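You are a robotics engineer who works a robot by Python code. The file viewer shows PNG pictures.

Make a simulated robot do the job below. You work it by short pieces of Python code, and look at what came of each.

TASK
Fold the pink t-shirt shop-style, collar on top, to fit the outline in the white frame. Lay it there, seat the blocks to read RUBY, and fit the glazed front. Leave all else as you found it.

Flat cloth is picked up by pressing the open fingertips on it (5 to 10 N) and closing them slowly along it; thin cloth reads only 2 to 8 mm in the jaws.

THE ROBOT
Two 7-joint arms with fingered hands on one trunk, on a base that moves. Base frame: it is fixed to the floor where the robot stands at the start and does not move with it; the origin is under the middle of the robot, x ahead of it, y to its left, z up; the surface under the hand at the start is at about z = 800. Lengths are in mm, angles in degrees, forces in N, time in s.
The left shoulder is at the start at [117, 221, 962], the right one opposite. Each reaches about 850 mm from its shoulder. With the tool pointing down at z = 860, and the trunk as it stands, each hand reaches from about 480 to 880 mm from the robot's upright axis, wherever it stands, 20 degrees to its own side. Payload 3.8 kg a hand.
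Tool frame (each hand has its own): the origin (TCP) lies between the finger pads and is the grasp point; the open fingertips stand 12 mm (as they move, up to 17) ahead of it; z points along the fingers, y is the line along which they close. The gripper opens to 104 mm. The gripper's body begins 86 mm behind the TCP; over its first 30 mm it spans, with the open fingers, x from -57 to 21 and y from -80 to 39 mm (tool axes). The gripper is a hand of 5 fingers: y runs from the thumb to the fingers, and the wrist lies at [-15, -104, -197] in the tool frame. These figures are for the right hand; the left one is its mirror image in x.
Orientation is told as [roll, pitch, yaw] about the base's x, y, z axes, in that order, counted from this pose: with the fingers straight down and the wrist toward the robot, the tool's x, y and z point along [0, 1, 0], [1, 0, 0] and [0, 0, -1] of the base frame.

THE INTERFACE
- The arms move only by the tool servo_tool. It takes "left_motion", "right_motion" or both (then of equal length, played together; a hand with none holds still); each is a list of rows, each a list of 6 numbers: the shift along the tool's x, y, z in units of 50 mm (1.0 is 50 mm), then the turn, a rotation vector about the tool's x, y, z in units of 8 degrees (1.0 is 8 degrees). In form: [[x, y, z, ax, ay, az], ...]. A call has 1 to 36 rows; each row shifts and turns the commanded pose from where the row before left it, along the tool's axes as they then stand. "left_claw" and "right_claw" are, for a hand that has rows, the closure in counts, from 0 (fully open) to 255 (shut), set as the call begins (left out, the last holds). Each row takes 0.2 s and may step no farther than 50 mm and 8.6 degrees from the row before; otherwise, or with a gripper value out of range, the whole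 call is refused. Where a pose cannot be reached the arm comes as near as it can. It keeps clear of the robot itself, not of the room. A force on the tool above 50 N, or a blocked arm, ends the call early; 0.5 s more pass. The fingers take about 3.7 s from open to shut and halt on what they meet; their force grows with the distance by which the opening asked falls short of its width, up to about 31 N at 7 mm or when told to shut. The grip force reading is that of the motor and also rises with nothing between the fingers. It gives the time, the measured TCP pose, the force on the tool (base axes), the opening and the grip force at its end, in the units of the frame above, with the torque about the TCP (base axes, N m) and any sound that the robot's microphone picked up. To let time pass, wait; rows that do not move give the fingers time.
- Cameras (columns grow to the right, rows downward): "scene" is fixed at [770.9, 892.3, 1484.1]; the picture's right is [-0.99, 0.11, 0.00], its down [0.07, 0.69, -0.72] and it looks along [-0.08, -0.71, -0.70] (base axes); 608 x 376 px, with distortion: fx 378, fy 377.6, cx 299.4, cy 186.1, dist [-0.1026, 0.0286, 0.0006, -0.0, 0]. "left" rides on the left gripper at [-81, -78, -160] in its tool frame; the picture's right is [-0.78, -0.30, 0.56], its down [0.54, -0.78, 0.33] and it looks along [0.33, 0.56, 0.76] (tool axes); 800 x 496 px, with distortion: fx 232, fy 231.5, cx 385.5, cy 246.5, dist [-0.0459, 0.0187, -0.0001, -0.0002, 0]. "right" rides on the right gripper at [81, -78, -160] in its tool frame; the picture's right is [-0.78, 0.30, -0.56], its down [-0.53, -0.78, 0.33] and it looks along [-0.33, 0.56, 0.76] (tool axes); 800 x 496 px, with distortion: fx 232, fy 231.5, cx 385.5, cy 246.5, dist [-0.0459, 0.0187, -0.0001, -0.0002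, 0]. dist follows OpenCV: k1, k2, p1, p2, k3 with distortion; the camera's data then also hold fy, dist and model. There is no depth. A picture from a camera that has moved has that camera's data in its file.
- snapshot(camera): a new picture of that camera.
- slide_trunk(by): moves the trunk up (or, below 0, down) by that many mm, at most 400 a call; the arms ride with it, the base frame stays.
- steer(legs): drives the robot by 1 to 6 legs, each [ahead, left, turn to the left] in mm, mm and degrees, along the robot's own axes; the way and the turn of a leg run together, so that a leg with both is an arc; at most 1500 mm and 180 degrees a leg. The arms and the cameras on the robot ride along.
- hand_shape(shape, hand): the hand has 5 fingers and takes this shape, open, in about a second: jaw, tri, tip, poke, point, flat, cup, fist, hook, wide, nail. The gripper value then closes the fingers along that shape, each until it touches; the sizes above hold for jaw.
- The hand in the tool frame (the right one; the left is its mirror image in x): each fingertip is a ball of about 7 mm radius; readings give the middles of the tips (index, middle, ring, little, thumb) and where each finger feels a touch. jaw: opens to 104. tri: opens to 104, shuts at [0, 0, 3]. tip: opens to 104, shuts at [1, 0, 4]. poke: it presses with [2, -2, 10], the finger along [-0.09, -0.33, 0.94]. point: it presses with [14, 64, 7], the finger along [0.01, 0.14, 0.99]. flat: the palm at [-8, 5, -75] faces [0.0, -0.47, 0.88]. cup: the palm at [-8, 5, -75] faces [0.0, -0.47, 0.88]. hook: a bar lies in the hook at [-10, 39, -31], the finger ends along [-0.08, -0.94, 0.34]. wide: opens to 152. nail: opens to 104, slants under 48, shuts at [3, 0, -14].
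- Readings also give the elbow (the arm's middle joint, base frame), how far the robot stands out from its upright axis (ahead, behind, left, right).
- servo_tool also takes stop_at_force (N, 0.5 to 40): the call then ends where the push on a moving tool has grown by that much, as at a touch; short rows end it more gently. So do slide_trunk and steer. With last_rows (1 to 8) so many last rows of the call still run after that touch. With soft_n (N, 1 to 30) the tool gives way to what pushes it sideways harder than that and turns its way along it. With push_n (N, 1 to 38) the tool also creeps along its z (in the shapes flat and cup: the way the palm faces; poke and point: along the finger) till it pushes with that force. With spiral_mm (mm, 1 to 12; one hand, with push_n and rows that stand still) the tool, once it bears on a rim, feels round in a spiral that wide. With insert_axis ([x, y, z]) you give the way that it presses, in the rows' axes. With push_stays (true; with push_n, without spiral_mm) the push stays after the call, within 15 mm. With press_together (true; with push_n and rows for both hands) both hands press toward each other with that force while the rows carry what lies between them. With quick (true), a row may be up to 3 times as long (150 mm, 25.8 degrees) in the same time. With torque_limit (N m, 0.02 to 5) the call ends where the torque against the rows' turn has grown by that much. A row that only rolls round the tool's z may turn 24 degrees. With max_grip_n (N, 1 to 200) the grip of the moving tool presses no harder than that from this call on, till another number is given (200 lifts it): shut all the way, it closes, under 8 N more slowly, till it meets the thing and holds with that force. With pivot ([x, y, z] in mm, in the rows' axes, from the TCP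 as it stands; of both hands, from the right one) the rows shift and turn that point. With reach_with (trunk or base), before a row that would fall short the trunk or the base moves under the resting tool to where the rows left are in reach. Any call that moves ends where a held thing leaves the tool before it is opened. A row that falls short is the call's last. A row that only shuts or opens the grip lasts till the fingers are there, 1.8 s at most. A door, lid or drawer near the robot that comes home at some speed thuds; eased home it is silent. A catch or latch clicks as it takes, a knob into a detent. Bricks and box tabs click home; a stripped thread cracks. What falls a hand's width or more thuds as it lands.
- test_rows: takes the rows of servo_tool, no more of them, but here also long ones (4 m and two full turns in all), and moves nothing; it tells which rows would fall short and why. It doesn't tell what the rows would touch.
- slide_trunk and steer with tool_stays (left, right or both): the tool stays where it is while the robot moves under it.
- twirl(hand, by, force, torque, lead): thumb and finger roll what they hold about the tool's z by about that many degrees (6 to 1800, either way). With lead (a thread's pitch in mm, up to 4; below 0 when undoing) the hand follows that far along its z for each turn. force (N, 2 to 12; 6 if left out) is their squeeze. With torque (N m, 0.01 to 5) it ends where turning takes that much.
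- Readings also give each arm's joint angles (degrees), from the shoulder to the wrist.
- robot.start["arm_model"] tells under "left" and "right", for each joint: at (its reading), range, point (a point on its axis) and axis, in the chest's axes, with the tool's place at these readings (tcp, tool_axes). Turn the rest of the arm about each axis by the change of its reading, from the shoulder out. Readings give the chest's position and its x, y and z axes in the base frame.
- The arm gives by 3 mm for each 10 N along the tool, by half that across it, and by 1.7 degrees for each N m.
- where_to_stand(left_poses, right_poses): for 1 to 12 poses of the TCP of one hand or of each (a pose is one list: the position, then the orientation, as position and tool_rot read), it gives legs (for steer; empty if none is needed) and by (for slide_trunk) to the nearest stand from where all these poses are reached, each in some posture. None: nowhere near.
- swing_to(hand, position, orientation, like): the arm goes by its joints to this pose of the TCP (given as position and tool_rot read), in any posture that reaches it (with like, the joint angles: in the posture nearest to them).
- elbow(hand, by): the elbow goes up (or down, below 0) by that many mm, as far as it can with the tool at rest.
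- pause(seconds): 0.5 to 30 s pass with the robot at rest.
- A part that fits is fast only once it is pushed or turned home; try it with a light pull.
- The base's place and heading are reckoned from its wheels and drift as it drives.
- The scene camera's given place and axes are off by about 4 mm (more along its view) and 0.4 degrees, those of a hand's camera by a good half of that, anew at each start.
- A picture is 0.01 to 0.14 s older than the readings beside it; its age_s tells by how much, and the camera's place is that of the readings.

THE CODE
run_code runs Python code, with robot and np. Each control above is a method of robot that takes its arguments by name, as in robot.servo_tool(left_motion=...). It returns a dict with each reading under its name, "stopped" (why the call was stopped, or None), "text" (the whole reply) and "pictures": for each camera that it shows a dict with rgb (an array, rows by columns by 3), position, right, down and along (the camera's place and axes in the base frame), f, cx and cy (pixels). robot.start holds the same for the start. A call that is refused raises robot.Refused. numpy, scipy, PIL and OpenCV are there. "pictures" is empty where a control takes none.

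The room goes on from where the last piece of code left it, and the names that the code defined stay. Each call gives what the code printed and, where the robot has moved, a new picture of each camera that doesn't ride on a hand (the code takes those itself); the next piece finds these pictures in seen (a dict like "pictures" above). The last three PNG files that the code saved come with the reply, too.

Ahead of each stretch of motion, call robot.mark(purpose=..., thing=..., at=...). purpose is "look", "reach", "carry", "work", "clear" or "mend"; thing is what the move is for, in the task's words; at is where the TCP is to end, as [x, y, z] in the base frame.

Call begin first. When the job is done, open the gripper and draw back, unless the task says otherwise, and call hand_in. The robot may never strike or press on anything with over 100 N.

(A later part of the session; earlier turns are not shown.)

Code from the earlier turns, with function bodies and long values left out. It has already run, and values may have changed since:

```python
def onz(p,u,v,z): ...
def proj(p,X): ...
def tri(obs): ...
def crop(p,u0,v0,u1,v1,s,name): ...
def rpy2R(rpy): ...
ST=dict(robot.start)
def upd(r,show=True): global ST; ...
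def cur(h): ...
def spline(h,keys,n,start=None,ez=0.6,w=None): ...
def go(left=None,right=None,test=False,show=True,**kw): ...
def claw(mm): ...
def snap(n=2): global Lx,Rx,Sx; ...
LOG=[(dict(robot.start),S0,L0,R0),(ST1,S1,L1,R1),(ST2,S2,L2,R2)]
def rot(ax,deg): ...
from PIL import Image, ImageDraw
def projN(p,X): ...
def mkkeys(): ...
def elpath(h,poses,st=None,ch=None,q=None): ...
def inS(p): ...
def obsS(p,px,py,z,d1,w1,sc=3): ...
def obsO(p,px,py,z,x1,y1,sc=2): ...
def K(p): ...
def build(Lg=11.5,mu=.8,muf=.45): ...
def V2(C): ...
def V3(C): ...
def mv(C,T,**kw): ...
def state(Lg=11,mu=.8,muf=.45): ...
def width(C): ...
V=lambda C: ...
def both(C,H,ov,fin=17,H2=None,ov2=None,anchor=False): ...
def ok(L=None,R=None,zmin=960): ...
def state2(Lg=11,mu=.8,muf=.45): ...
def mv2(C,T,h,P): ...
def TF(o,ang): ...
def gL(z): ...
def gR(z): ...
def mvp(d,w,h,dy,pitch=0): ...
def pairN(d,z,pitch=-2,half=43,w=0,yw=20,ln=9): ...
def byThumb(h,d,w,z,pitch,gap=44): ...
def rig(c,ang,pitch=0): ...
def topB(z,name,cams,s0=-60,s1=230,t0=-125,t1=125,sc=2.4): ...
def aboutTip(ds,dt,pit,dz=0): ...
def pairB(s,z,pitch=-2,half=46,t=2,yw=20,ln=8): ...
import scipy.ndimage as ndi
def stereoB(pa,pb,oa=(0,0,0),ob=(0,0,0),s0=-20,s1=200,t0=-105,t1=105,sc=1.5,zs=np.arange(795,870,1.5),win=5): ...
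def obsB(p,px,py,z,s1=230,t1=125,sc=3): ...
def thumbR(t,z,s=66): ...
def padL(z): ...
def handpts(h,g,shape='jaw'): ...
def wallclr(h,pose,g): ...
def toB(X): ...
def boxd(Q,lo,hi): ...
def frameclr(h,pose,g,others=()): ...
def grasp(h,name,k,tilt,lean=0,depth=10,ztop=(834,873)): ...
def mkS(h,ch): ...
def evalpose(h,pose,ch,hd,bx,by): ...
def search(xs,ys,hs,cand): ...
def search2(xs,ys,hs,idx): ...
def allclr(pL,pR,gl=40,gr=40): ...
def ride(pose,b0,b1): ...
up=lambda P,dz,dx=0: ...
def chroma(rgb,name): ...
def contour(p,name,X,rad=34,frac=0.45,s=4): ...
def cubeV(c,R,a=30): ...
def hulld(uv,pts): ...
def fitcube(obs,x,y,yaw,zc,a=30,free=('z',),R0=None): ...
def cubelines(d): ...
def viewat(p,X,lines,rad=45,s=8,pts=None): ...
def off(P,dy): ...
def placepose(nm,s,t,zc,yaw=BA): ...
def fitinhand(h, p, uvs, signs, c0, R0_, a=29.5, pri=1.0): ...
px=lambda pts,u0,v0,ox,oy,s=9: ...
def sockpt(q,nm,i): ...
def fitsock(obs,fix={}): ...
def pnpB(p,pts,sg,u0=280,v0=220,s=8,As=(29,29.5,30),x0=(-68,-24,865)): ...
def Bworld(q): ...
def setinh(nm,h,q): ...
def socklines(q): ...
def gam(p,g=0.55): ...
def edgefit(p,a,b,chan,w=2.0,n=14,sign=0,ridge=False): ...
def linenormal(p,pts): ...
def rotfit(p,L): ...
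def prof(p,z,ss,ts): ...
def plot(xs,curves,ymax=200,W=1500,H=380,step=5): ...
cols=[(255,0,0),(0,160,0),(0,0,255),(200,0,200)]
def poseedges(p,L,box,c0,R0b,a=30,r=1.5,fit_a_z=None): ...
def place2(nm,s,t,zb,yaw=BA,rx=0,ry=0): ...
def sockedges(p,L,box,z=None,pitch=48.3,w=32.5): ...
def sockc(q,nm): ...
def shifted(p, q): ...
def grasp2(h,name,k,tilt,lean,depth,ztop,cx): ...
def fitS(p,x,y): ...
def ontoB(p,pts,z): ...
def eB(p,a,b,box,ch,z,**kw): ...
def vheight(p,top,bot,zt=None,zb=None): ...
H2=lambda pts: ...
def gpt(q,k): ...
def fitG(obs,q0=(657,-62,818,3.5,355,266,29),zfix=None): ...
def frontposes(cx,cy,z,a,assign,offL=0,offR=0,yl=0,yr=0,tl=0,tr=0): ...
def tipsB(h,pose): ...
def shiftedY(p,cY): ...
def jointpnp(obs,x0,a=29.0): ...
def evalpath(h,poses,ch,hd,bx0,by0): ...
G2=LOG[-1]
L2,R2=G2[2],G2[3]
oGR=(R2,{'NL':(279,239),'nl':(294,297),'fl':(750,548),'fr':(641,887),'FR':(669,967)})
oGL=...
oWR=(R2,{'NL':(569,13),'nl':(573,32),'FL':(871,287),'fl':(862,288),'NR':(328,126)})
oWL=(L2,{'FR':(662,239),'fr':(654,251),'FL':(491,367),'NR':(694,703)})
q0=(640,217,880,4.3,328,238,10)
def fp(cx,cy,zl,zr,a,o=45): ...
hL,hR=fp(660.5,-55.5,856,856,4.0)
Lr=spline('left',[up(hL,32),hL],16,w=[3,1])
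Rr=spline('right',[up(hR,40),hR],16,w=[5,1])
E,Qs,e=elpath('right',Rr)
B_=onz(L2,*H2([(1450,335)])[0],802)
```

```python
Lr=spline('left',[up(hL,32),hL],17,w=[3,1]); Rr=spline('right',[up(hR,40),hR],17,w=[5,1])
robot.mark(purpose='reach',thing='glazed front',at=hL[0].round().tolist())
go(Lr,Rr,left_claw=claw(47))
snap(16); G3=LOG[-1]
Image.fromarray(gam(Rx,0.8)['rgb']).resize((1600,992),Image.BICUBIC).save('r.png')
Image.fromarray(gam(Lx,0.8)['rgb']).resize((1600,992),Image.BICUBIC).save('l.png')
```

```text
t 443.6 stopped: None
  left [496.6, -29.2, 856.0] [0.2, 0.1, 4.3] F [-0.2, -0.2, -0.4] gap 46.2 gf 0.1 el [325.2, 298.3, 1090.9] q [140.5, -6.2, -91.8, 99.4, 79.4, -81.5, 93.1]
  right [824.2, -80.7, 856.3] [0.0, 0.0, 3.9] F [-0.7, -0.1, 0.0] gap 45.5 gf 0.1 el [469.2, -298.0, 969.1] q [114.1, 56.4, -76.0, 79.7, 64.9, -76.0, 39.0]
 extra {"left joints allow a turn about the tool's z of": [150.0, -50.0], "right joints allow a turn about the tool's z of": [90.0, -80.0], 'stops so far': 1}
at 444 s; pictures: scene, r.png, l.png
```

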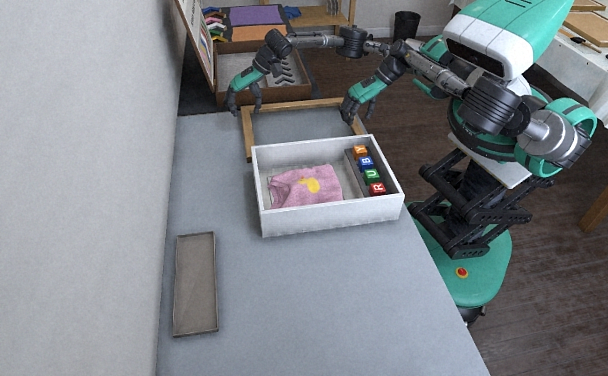

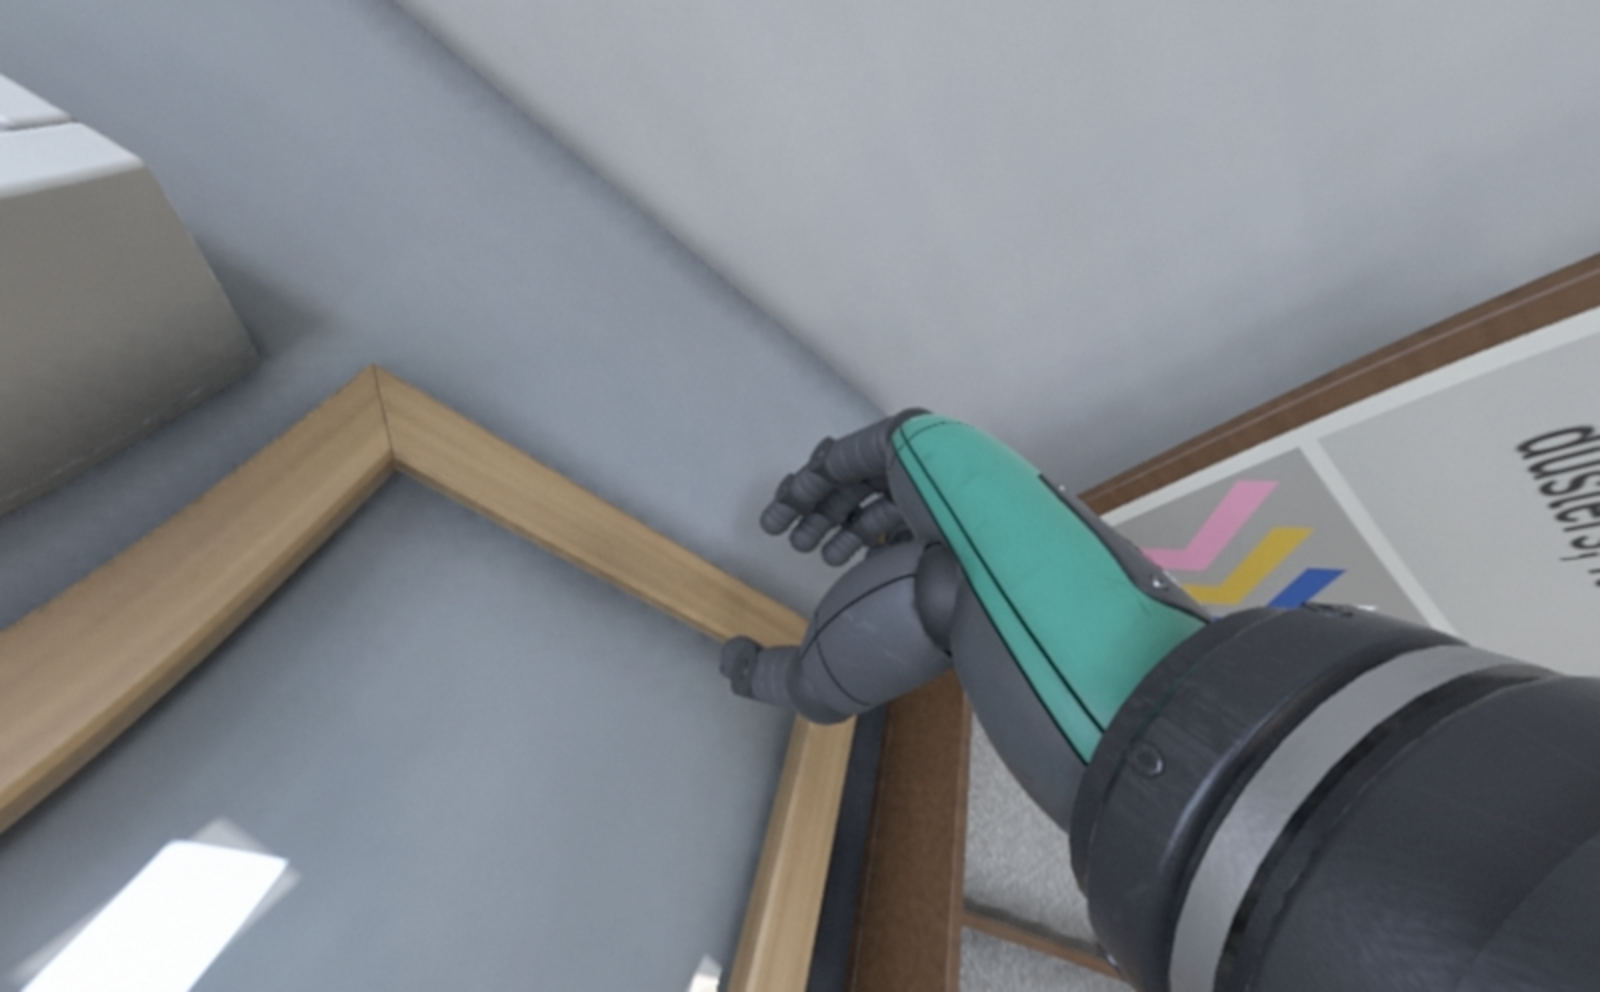

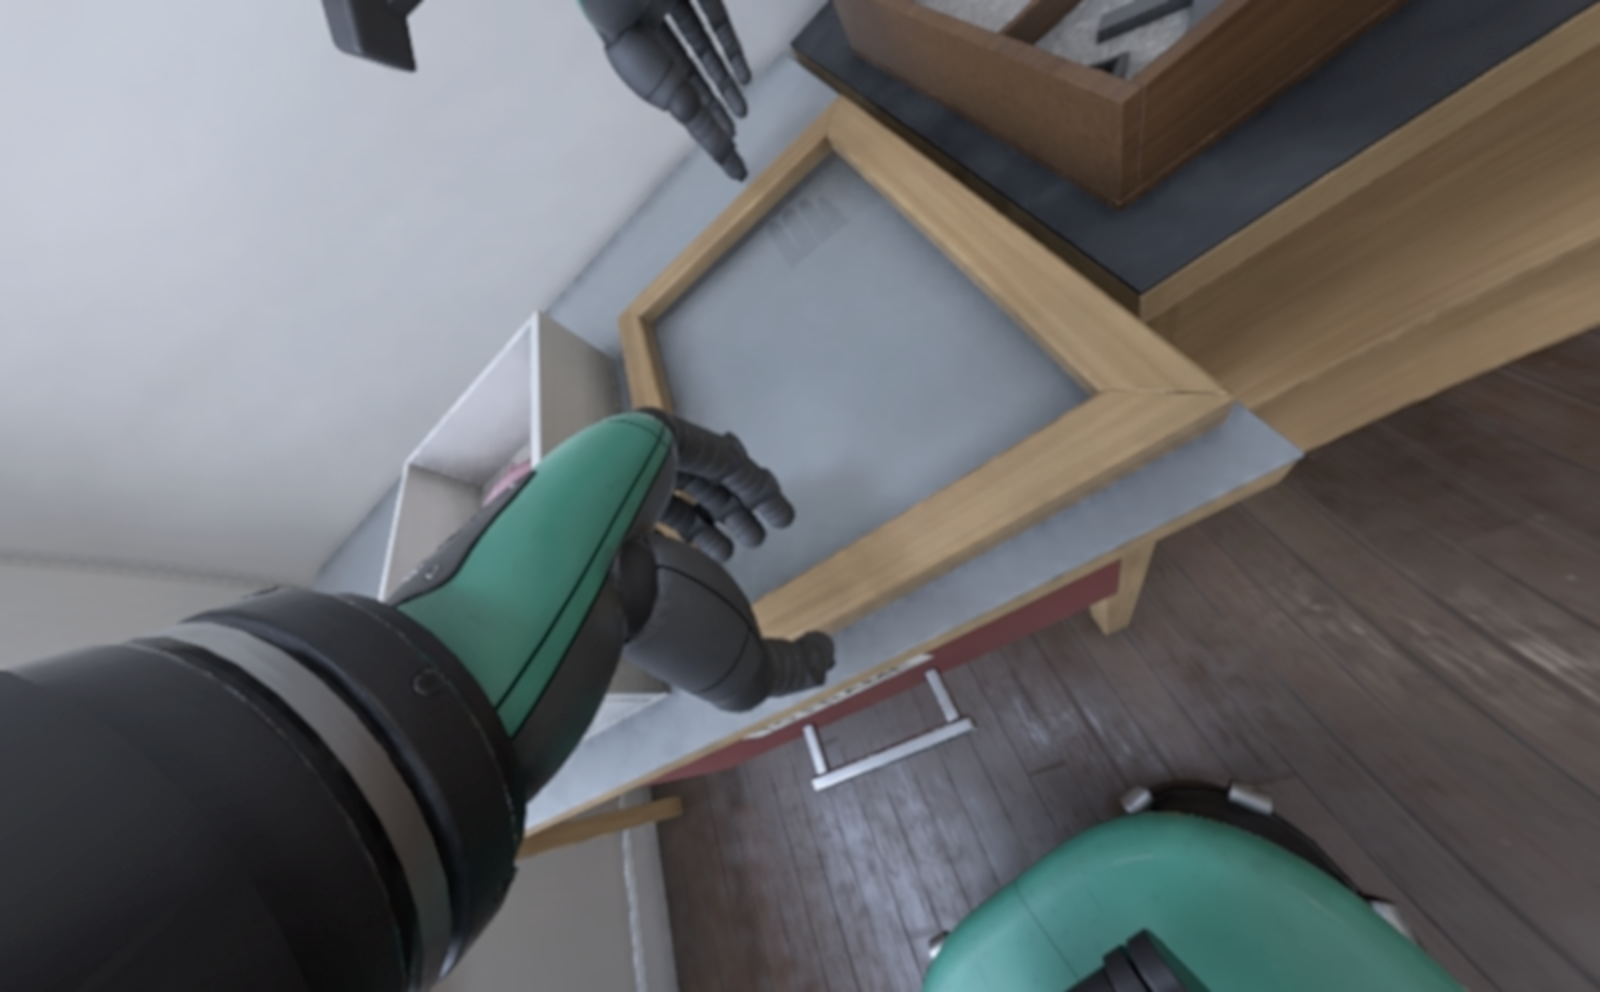

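```python
L3,R3=G3[2],G3[3]
oGL3=(L3,{'NR':(1229,396),'nr':(1100,391),'FR':(841,96),'fr':(829,137),'FL':(618,316),'fl':(640,316)})
fitG([oGL3],zfix=820); fitG([oGL3,oGL]); 
for z in (816,820,824):
    print(z,[onz(R3,*pt,z).round(1).tolist() for pt in H2([(375,363),(393,457),(800,615),(720,637),(0,632)])])
print(vheight(R3,*H2([(146,166),(261,356)]),zb=799))
print([onz(R3,*pt,879).round(1).tolist() for pt in H2([(146,164),(79,120),(0,194)])])
print('FL by two right views',tri([(R3,*H2([(393,457)])[0]),(R2,*H2([(750,548)])[0])]))
print('nr by two left views',tri([(L3,*H2([(1100,391)])[0]),(L2,*H2([(1340,574)])[0])]),tri([(L3,*H2([(1229,396)])[0]),(L2,*H2([(1538,649)])[0])]))
```

```text
[662.5 -56.5 820.    4.  350.4 260.2  26.6] [ 0.  -0.2 -0.1  0.2  0.9  0.7 -0.9 -0.8 -0.1  0.8  0.2 -0.7 -0. ]
[661.  -56.7 821.8   4.1 349.4 259.9  27.4] [ 2.  -0.7 -0.8 -0.3  0.8 -0.1 -1.2 -0.8 -0.7  0.8 -0.  -0.8 -0.3  0.7  0.6  0.  -0.1  0.4  0.2 -0.3  0.6  1.5  0.3 -1.4 -1.  -0.5 -0.2  0.9]
816 [[825.7, 87.8, 816.0], [799.1, 58.6, 816.0], [840.4, -127.3, 816.0], [807.7, -90.3, 816.0], [717.5, 81.6, 816.0]]
820 [[824.0, 86.0, 820.0], [797.9, 57.3, 820.0], [838.4, -124.8, 820.0], [806.3, -88.6, 820.0], [718.0, 79.9, 820.0]]
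824 [[822.3, 84.1, 824.0], [796.8, 56.1, 824.0], [836.4, -122.4, 824.0], [805.0, -86.9, 824.0], [718.5, 78.2, 824.0]]
(array([810.3, 119. , 799. ]), array([877.5]), array([ 0.9, -0.6]))
[[809.4, 118.0, 879.0], [809.5, 128.2, 879.0], [786.7, 116.9, 879.0]]
FL by two right views (array([794.8,  52.8, 833. ]), [0.8, 0.8])
nr by two left views (array([ 522. , -170.6,  819.3]), [0.1, 0.1]) (array([ 495.7, -197.7,  823.3]), [0.5, 0.5])
at 444 s; pictures: none, as the robot has not moved
```

```python
R4=rpy2R([0,0,4.0])
aL=(np.array([498.5,-29.2,822.]),R4); aR=(np.array([821.2,-81,821.]),R4)
Lr=spline('left',[up(aL,15),aL],6,w=[1,1],ez=0.3); Rr=spline('right',[up(aR,15),aR],6,w=[1,1],ez=0.3)
robot.mark(purpose='reach',thing='glazed front',at=[498,-29,817])
go(Lr,Rr,stop_at_force=4)
if ST['stopped'] is None:
    upd(robot.servo_tool(left_motion=[[0]*6]*3,right_motion=[[0]*6]*3,push_n=2.5))
snap(12)
Image.fromarray(np.hstack([viewat(gam(Lx,0.7),cur('left')[0],[],rad=70,s=5),viewat(gam(Rx,0.7),cur('right')[0],[],rad=70,s=5)])).save('l.png')
```

```text
t 445.8 stopped: stopped in row 6 (left hand): the force on the tool changed by as much as was asked; the commanded pose now lies on the row's line, as far along as the tool got
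  left [499.3, -29.5, 824.8] [-0.3, -0.1, 3.9] F [0.2, 0.0, 1.1] gap 46.2 gf 0.2 el [336.9, 301.2, 1064.0] q [135.0, -6.4, -92.9, 100.9, 73.3, -81.8, 94.8]
  right [821.2, -80.9, 823.1] [0.0, -0.1, 3.9] F [-0.8, 0.1, 0.1] gap 45.5 gf 0.0 el [465.2, -305.0, 956.9] q [110.8, 58.2, -76.6, 82.4, 63.5, -72.9, 41.3]
 extra {'left_touch': [[-10.3, 31.3, 12.9], [8.7, 29.3, 11.1], None, None, None], "left joints allow a turn about the tool's z of": [150.0, -40.0], "right joints allow a turn about the tool's z of": [90.0, -80.0], 'stops so far': 1, 'stopped in row 6 (left hand)': "the force on the tool changed by as much as was asked; the commanded pose now lies on the row's line, as far along as the tool got"}
at 446 s; pictures: scene, l.png
```

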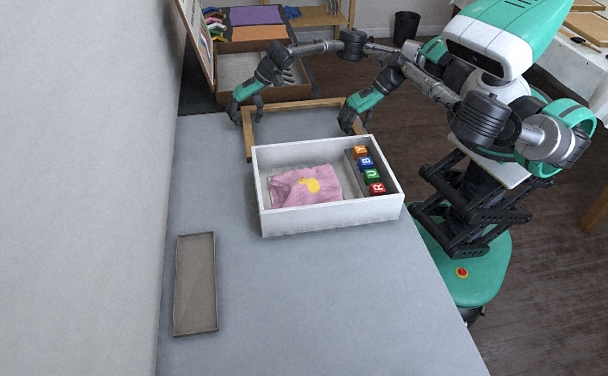

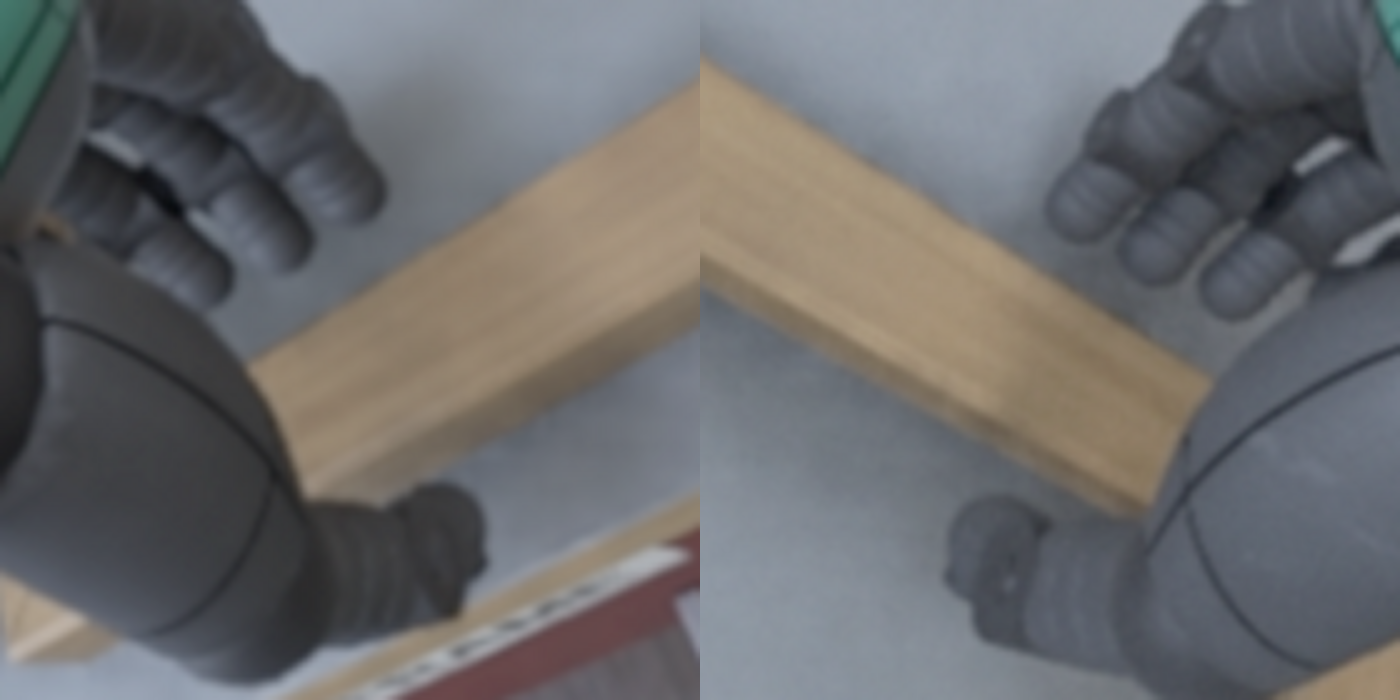

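```python
p,R=cur('right')
go(None,[(p+[0,0,-1.8*i],R) for i in range(1,8)],stop_at_force=3)
snap(24); G4=LOG[-1]
crop(gam(Rx,0.7),280,230,420,370,8,'r.png'); crop(gam(Lx,0.7),340,220,500,370,7,'l.png')
print(ST['left_fingertips'],ST['right_fingertips'])
```

```text
t 447.4 stopped: stopped in row 5 (right hand): the force on the tool changed by as much as was asked; the commanded pose now lies on the row's line, as far along as the tool got
  left [498.4, -30.4, 825.1] [-0.3, -0.1, 3.8] F [-0.2, -0.1, -0.2] gap 46.9 gf 0.0 el [336.9, 301.2, 1064.0] q [135.0, -6.6, -92.8, 100.8, 73.5, -81.9, 94.8]
  right [821.0, -80.8, 819.3] [0.1, 0.0, 3.9] F [-0.8, 0.0, 2.2] gap 45.5 gf 0.1 el [465.0, -305.0, 955.0] q [110.3, 58.2, -76.6, 82.5, 63.3, -72.5, 41.4]
 extra {'right_touch': [None, None, None, None, [3.9, -36.2, 11.9]], "right joints allow a turn about the tool's z of": [90.0, -80.0], 'stops so far': 1, 'stopped in row 5 (right hand)': "the force on the tool changed by as much as was asked; the commanded pose now lies on the row's line, as far along as the tool got"}
[[-6.8, 30.2, 4.1], [11.1, 31.6, 2.9], [27.7, 30.5, 1.4], [43.3, 32.5, -12.0], [0.1, -31.8, 3.6]] [[6.7, 30.0, 3.8], [-10.1, 29.5, 2.4], [-27.8, 29.1, 0.3], [-42.0, 32.3, -12.4], [0.2, -31.1, 3.0]]
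at 447 s; pictures: scene, r.png, l.png
```

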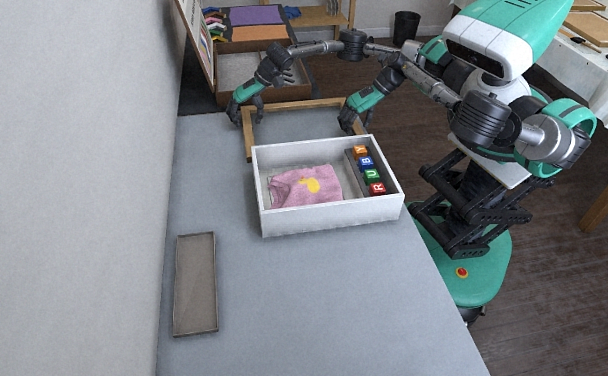

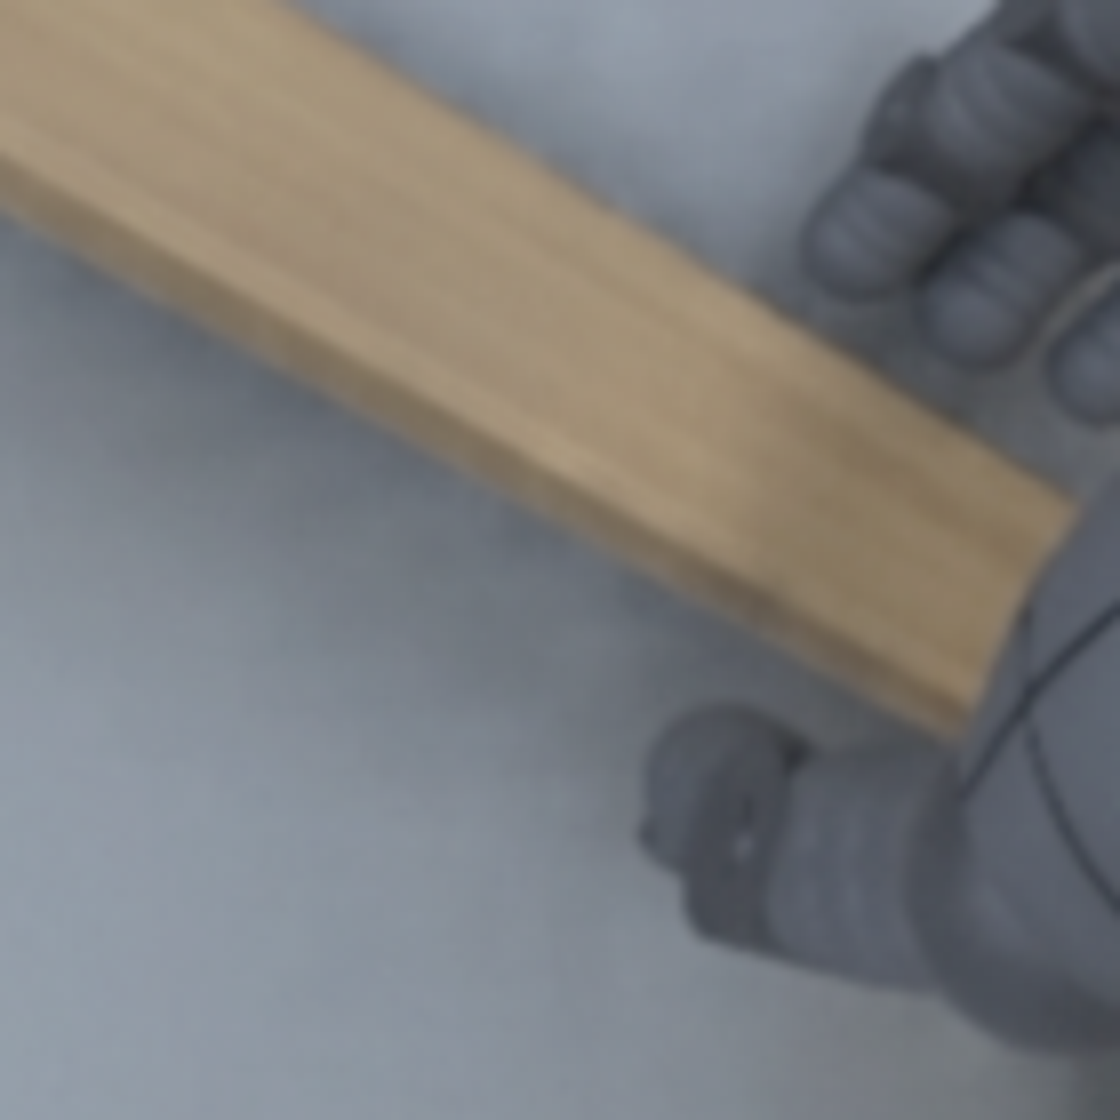

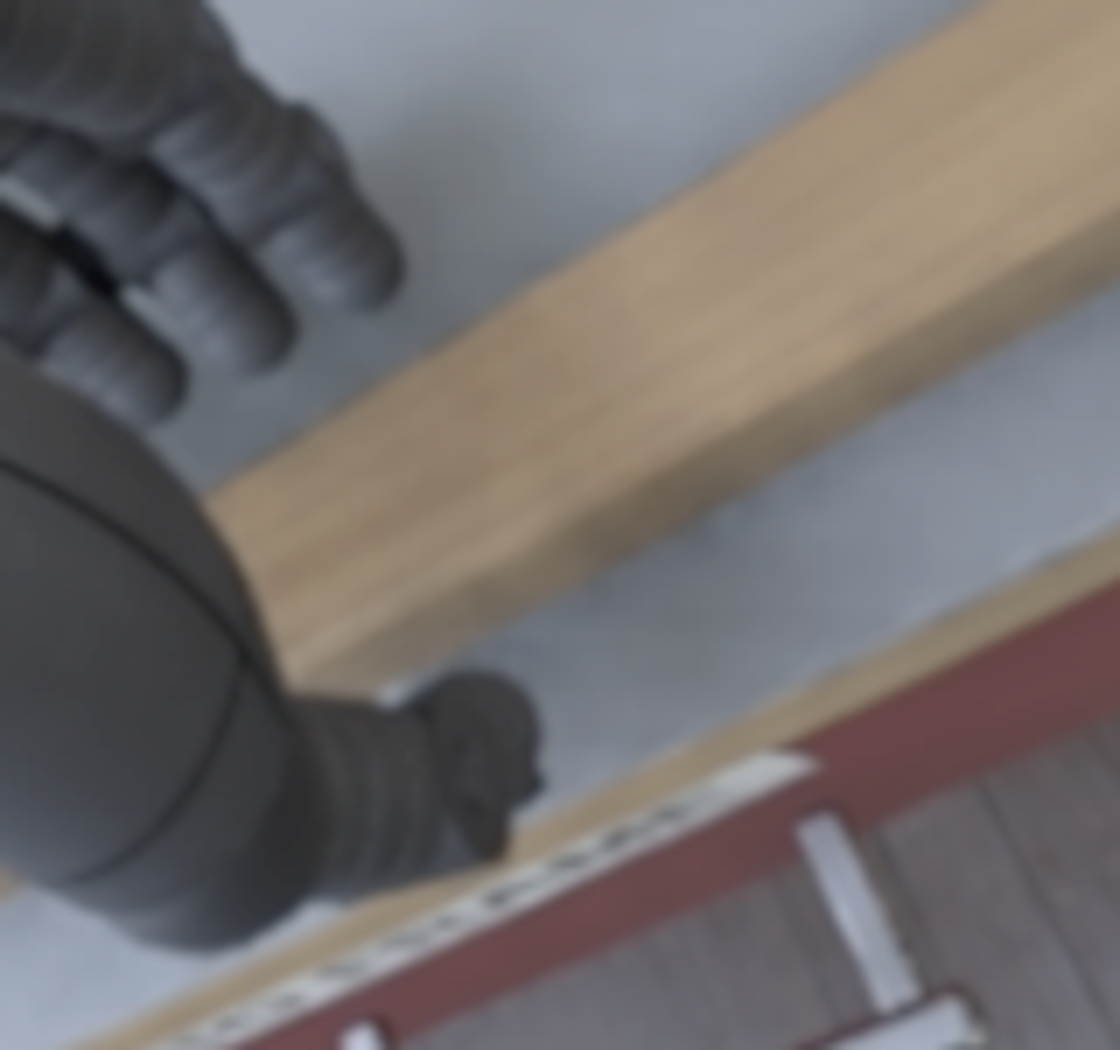

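```python
L4,R4p=G4[2],G4[3]
def tprof(p,z,x0,x1,y,ang=4.0):
    xs=np.arange(x0,x1,0.2); im=np.asarray(p['rgb']).astype(float); out=[]
    for dy in np.arange(-6,6.1,1):
        X=np.c_[xs-dy*np.tan(np.radians(ang)),np.full(len(xs),y+dy),np.full(len(xs),z)]; uv=proj(p,X)
        out.append(np.stack([ndi.map_coordinates(im[...,k],[uv[:,1],uv[:,0]],order=3) for k in range(3)],-1))
    return xs,np.mean(out,0)
ims=[]
for p_,x0,x1,y in ((L4,465,535,-65),(L3,465,535,-65),(R4p,790,860,-50),(R3,790,860,-50)):
    xs,P=tprof(p_,820,x0,x1,y); ims.append(plot(xs,[(P[:,0],cols[0]),((P[:,0]-P[:,2])*2+60,cols[2])],220,H=280,step=2)); print(np.round(p_['position'],1))
Image.fromarray(np.vstack(ims)).save('p.png')
```

```text
[ 425.5 -114.8  985.2]
[ 424.7 -115.5 1015.8]
[738.   -5.3 979.3]
[ 741.    -5.  1016.3]
at 447 s; pictures: p.png
```

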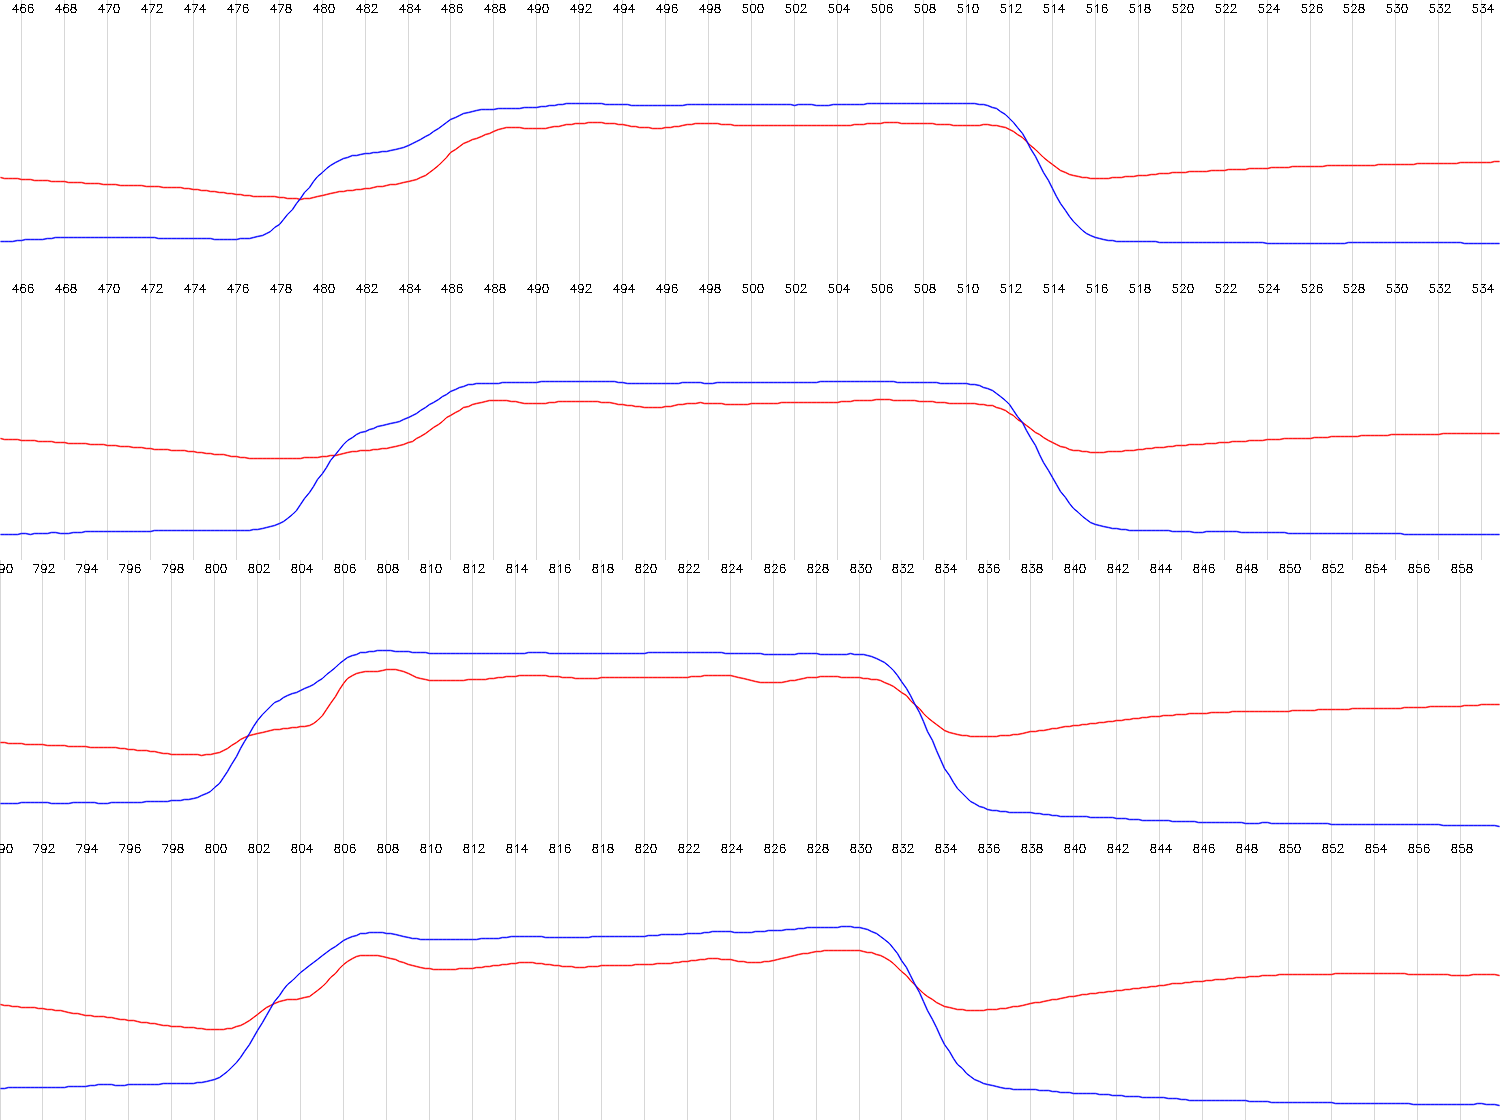

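```python
robot.mark(purpose='reach',thing='glazed front',at=cur('left')[0].round().tolist())
upd(robot.servo_tool(left_motion=[[0]*6]*6,right_motion=[[0]*6]*6,left_claw=255,right_claw=255,max_grip_n=26,push_n=2))
print(ST['left_fingertips'],ST['right_fingertips'])
snap(16); G5=LOG[-1]
Image.fromarray(np.hstack([viewat(gam(Lx,0.7),cur('left')[0],[],rad=70,s=5),viewat(gam(Rx,0.7),cur('right')[0],[],rad=70,s=5)])).save('l.png')
```

```text
t 450.8 stopped: None
  left [498.7, -30.1, 824.9] [-0.4, -0.1, 3.8] F [-0.1, 0.1, 2.8] gap 18.2 gf 25.8 el [338.0, 300.9, 1063.0] q [134.9, -6.4, -92.8, 100.8, 73.2, -81.8, 94.7]
  right [820.5, -81.0, 819.4] [0.0, -0.2, 3.9] F [-1.1, -0.3, 2.3] gap 21.4 gf 25.9 el [464.0, -306.1, 954.9] q [110.1, 58.4, -76.5, 82.7, 63.1, -72.4, 41.5]
 extra {'left_mean force': [0.47, 0.16, 2.03], 'left_touch': [[-7.1, 12.7, 4.8], [10.3, 11.5, 3.9], [27.3, 11.4, 0.2], None, [0.1, -16.1, 2.0]], 'right_mean force': [-1.78, -0.52, 2.19], 'right_touch': [[6.8, 16.7, 3.8], [-11.0, 17.1, 3.9], [-27.8, 16.0, 1.5], None, [-0.3, -11.6, 2.9]], "left joints allow a turn about the tool's z of": [150.0, -40.0], "right joints allow a turn about the tool's z of": [90.0, -80.0], 'stops so far': 1}
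[[-6.1, 16.2, 4.2], [11.4, 16.7, 3.9], [26.6, 17.2, 0.3], [41.5, 13.1, -12.6], [-0.1, -20.4, 2.5]] [[7.2, 20.0, 3.4], [-11.0, 20.3, 4.5], [-27.8, 21.3, 0.7], [-42.5, 16.8, -12.7], [-0.7, -15.9, 2.9]]
at 451 s; pictures: scene, l.png
```

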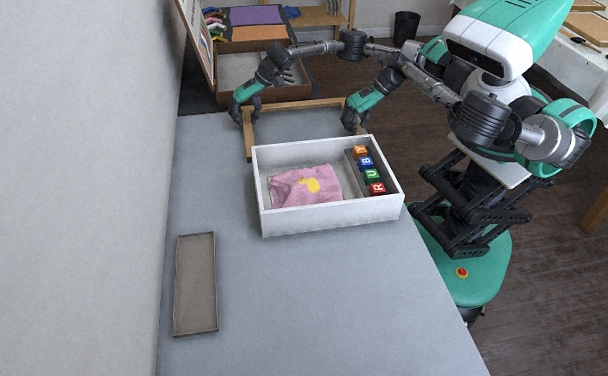

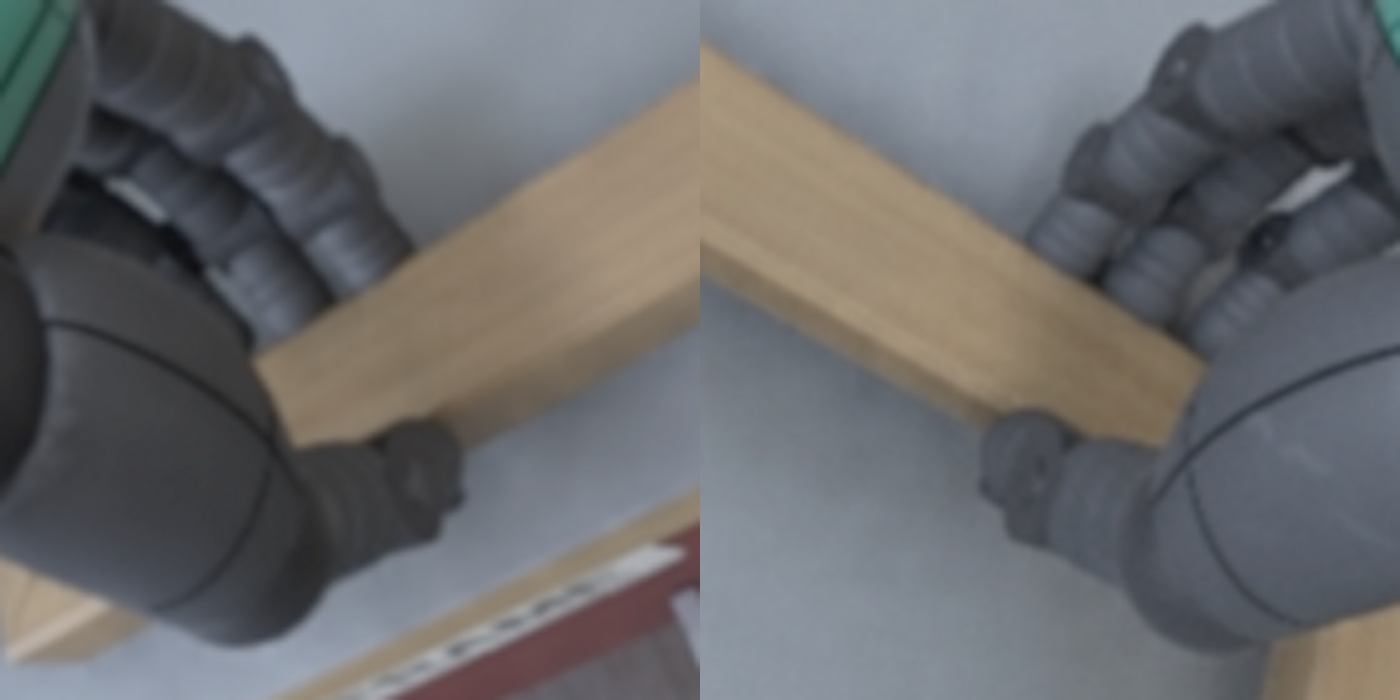

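```python
pl0,Rl0=cur('left'); pr0,Rr0=cur('right')
zs=[1.5,4,8,13,18]
robot.mark(purpose='carry',thing='glazed front',at=(pl0+[0,0,18]).round().tolist())
go([(pl0+[0,0,z],Rl0) for z in zs],[(pr0+[0,0,z],Rr0) for z in zs])
print(ST['left_wrist_torque'],ST['right_wrist_torque'])
snap(16); G6=LOG[-1]
Image.fromarray(np.hstack([viewat(gam(Lx,0.7),cur('left')[0],[],rad=70,s=5),viewat(gam(Rx,0.7),cur('right')[0],[],rad=70,s=5)])).save('l.png')
```

```text
t 452.3 stopped: None
  left [499.0, -30.1, 840.9] [-0.3, -0.1, 3.8] F [0.2, -0.1, -2.7] gap 17.5 gf 26.3 el [335.1, 301.8, 1068.1] q [135.8, -6.2, -90.9, 100.2, 74.6, -83.3, 93.4]
  right [821.4, -81.4, 835.8] [0.0, -0.1, 3.9] F [-1.2, -0.1, -3.1] gap 20.8 gf 25.7 el [466.0, -304.1, 960.0] q [111.5, 57.8, -75.4, 82.1, 63.7, -74.5, 40.4]
 extra {'left_touch': [[-6.3, 12.0, 4.4], [10.6, 11.8, 4.3], [27.6, 11.9, 1.8], None, [0.1, -16.3, 3.1]], 'right_touch': [[6.7, 15.9, 3.3], [-11.6, 15.9, 4.2], [-28.4, 16.4, 1.2], None, [-0.1, -12.0, 2.5]], "left joints allow a turn about the tool's z of": [150.0, -40.0], "right joints allow a turn about the tool's z of": [90.0, -80.0], 'stops so far': 1}
[0.0, -0.09, -0.04] [-0.02, -0.15, 0.03]
at 452 s; pictures: scene, l.png
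```

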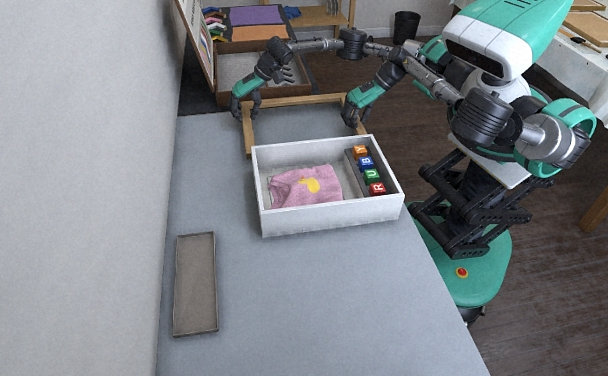

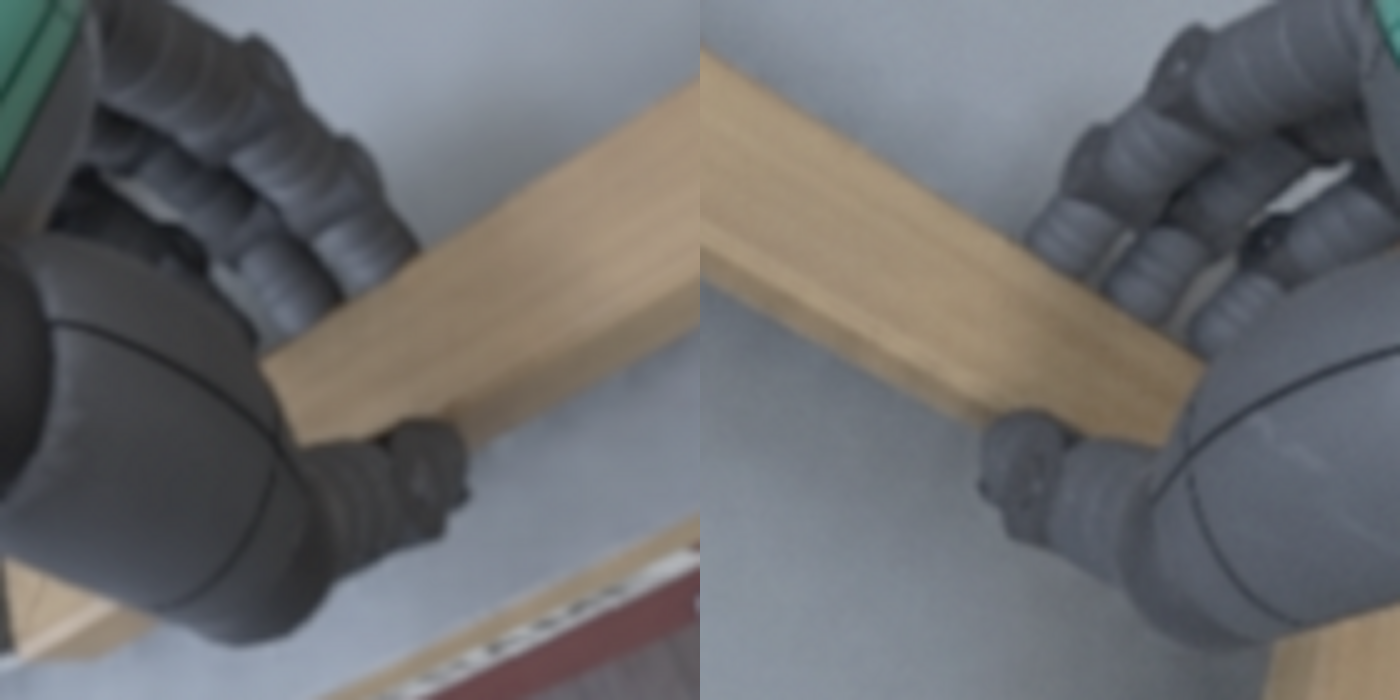

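```python
DG=np.array([-20.7,279.5,0])
def carry(keys,n,w,ez=0.6):
    pl,Rl=cur('left'); pr,Rr_=cur('right')
    S=spline('left',[(pl+k,Rl) for k in keys],n,w=w,ez=ez)
    return [(p,Rl) for p,_ in S],[(pr+p-pl,Rr_) for p,_ in S]
dz=cur('left')[0][2]-pl0[2]
Lr,Rr=carry([np.array([0,0,72-dz]),np.array([-1,14,100-dz]),DG*0.5+[0,0,107-dz],DG+[0,0,99-dz]],24,[1.2,0.9,1.9,2.1])
print(np.round([p-pl0 for p,_ in Lr]).tolist())
ok(Lr,Rr); _=go(Lr,Rr,test=True)
for h,P in (('left',Lr),('right',Rr)):
    E,Qs,e=elpath(h,P); print(h,E[::4].round().tolist(),E[-1].round(),Qs[-1].round())
```

```text
[[0.0, 0.0, 23.0], [0.0, 0.0, 31.0], [0.0, 0.0, 40.0], [0.0, 0.0, 50.0], [0.0, 0.0, 61.0], [0.0, 0.0, 71.0], [0.0, 2.0, 82.0], [-0.0, 6.0, 93.0], [-1.0, 13.0, 100.0], [-1.0, 24.0, 102.0], [-3.0, 43.0, 104.0], [-5.0, 67.0, 105.0], [-7.0, 93.0, 106.0], [-8.0, 119.0, 107.0], [-10.0, 142.0, 107.0], [-12.0, 162.0, 107.0], [-13.0, 182.0, 106.0], [-15.0, 201.0, 105.0], [-16.0, 218.0, 105.0], [-17.0, 234.0, 103.0], [-18.0, 249.0, 102.0], [-19.0, 261.0, 101.0], [-20.0, 271.0, 100.0], [-20.0, 280.0, 99.0]]
left err 0.0 lowest elbow [ 190.  521. 1042.] max y 521.0 end [ 190.  521. 1042.] q end [135.  47. -82. 123.  84. -84.  62.] max q4 123.0
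right err 0.0 lowest elbow [ 467. -303.  962.] max y -64.0 end [ 492.  -64. 1020.] q end [124.   9. -79.  43.  60. -83.  48.] max q4 82.0
hands 238
every row is in reach
left fingertips at the last pose, as now bent (base frame): [[494.0, 244.0, 921.0], [494.0, 261.0, 921.0], [493.0, 278.0, 925.0], [488.0, 291.0, 936.0], [458.0, 247.0, 922.0]]
right fingertips at the last pose, as now bent (base frame): [[819.0, 207.0, 915.0], [821.0, 189.0, 915.0], [822.0, 172.0, 919.0], [819.0, 157.0, 931.0], [783.0, 197.0, 916.0]]
left_motion max step 26.2 0.0
right_motion max step 26.2 0.0
left [[335.0, 302.0, 1070.0], [329.0, 302.0, 1085.0], [320.0, 313.0, 1098.0], [298.0, 387.0, 1093.0], [255.0, 461.0, 1074.0], [211.0, 505.0, 1053.0]] [ 190.  521. 1042.] [135.  47. -82. 123.  84. -84.  62.]
right [[467.0, -303.0, 962.0], [471.0, -296.0, 976.0], [477.0, -280.0, 994.0], [495.0, -230.0, 1006.0], [505.0, -161.0, 1016.0], [501.0, -98.0, 1019.0]] [ 492.  -64. 1020.] [124.   9. -79.  43.  60. -83.  48.]
at 452 s; pictures: scene
```

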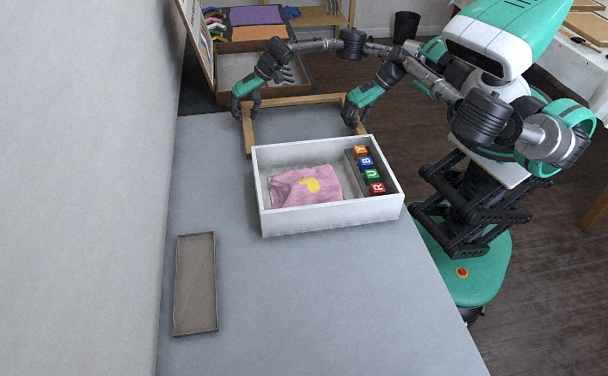

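```python
Lr,Rr=carry([np.array([0,0,72-dz]),np.array([-1,14,100-dz]),DG*0.5+[0,0,106-dz],DG+[0,0,99-dz]],28,[1.2,0.9,1.9,2.1])
robot.mark(purpose='carry',thing='glazed front',at=Lr[-1][0].round().tolist())
go(Lr,Rr)
print(ST['left_wrist_torque'],ST['right_wrist_torque'])
snap(24); G7=LOG[-1]
Image.fromarray(gam(Rx,0.8)['rgb']).resize((1600,992),Image.BICUBIC).save('r.png')
Image.fromarray(gam(Lx,0.8)['rgb']).resize((1600,992),Image.BICUBIC).save('l.png')
crop(Sx,230,90,420,245,7,'s.png')
```

```text
t 458.3 stopped: None
  left [477.0, 250.5, 924.1] [-0.2, -0.1, 3.8] F [-3.7, 0.6, -3.1] gap 16.8 gf 26.5 el [187.0, 520.9, 1045.1] q [135.8, 47.6, -82.5, 123.5, 84.2, -83.5, 62.1]
  right [800.6, 198.9, 918.7] [-0.2, -0.2, 4.1] F [3.2, -1.0, -2.8] gap 20.8 gf 25.6 el [491.9, -62.0, 1018.0] q [123.5, 8.4, -76.6, 42.5, 58.0, -83.3, 47.8]
 extra {'left_touch': [[-6.2, 11.4, 4.3], [10.8, 11.5, 3.9], [28.2, 11.8, 1.0], None, [0.7, -15.7, 2.8]], 'right_touch': [[5.1, 15.9, 3.5], [-12.4, 16.1, 3.3], [-27.0, 15.9, 0.3], None, [-0.2, -11.3, 2.5]], "left joints allow a turn about the tool's z of": [200.0, -150.0], "right joints allow a turn about the tool's z of": [20.0, -60.0], 'stops so far': 1}
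[0.02, -0.05, -0.01] [-0.01, -0.1, 0.12]
at 458 s; pictures: scene, r.png, l.png, s.png
```

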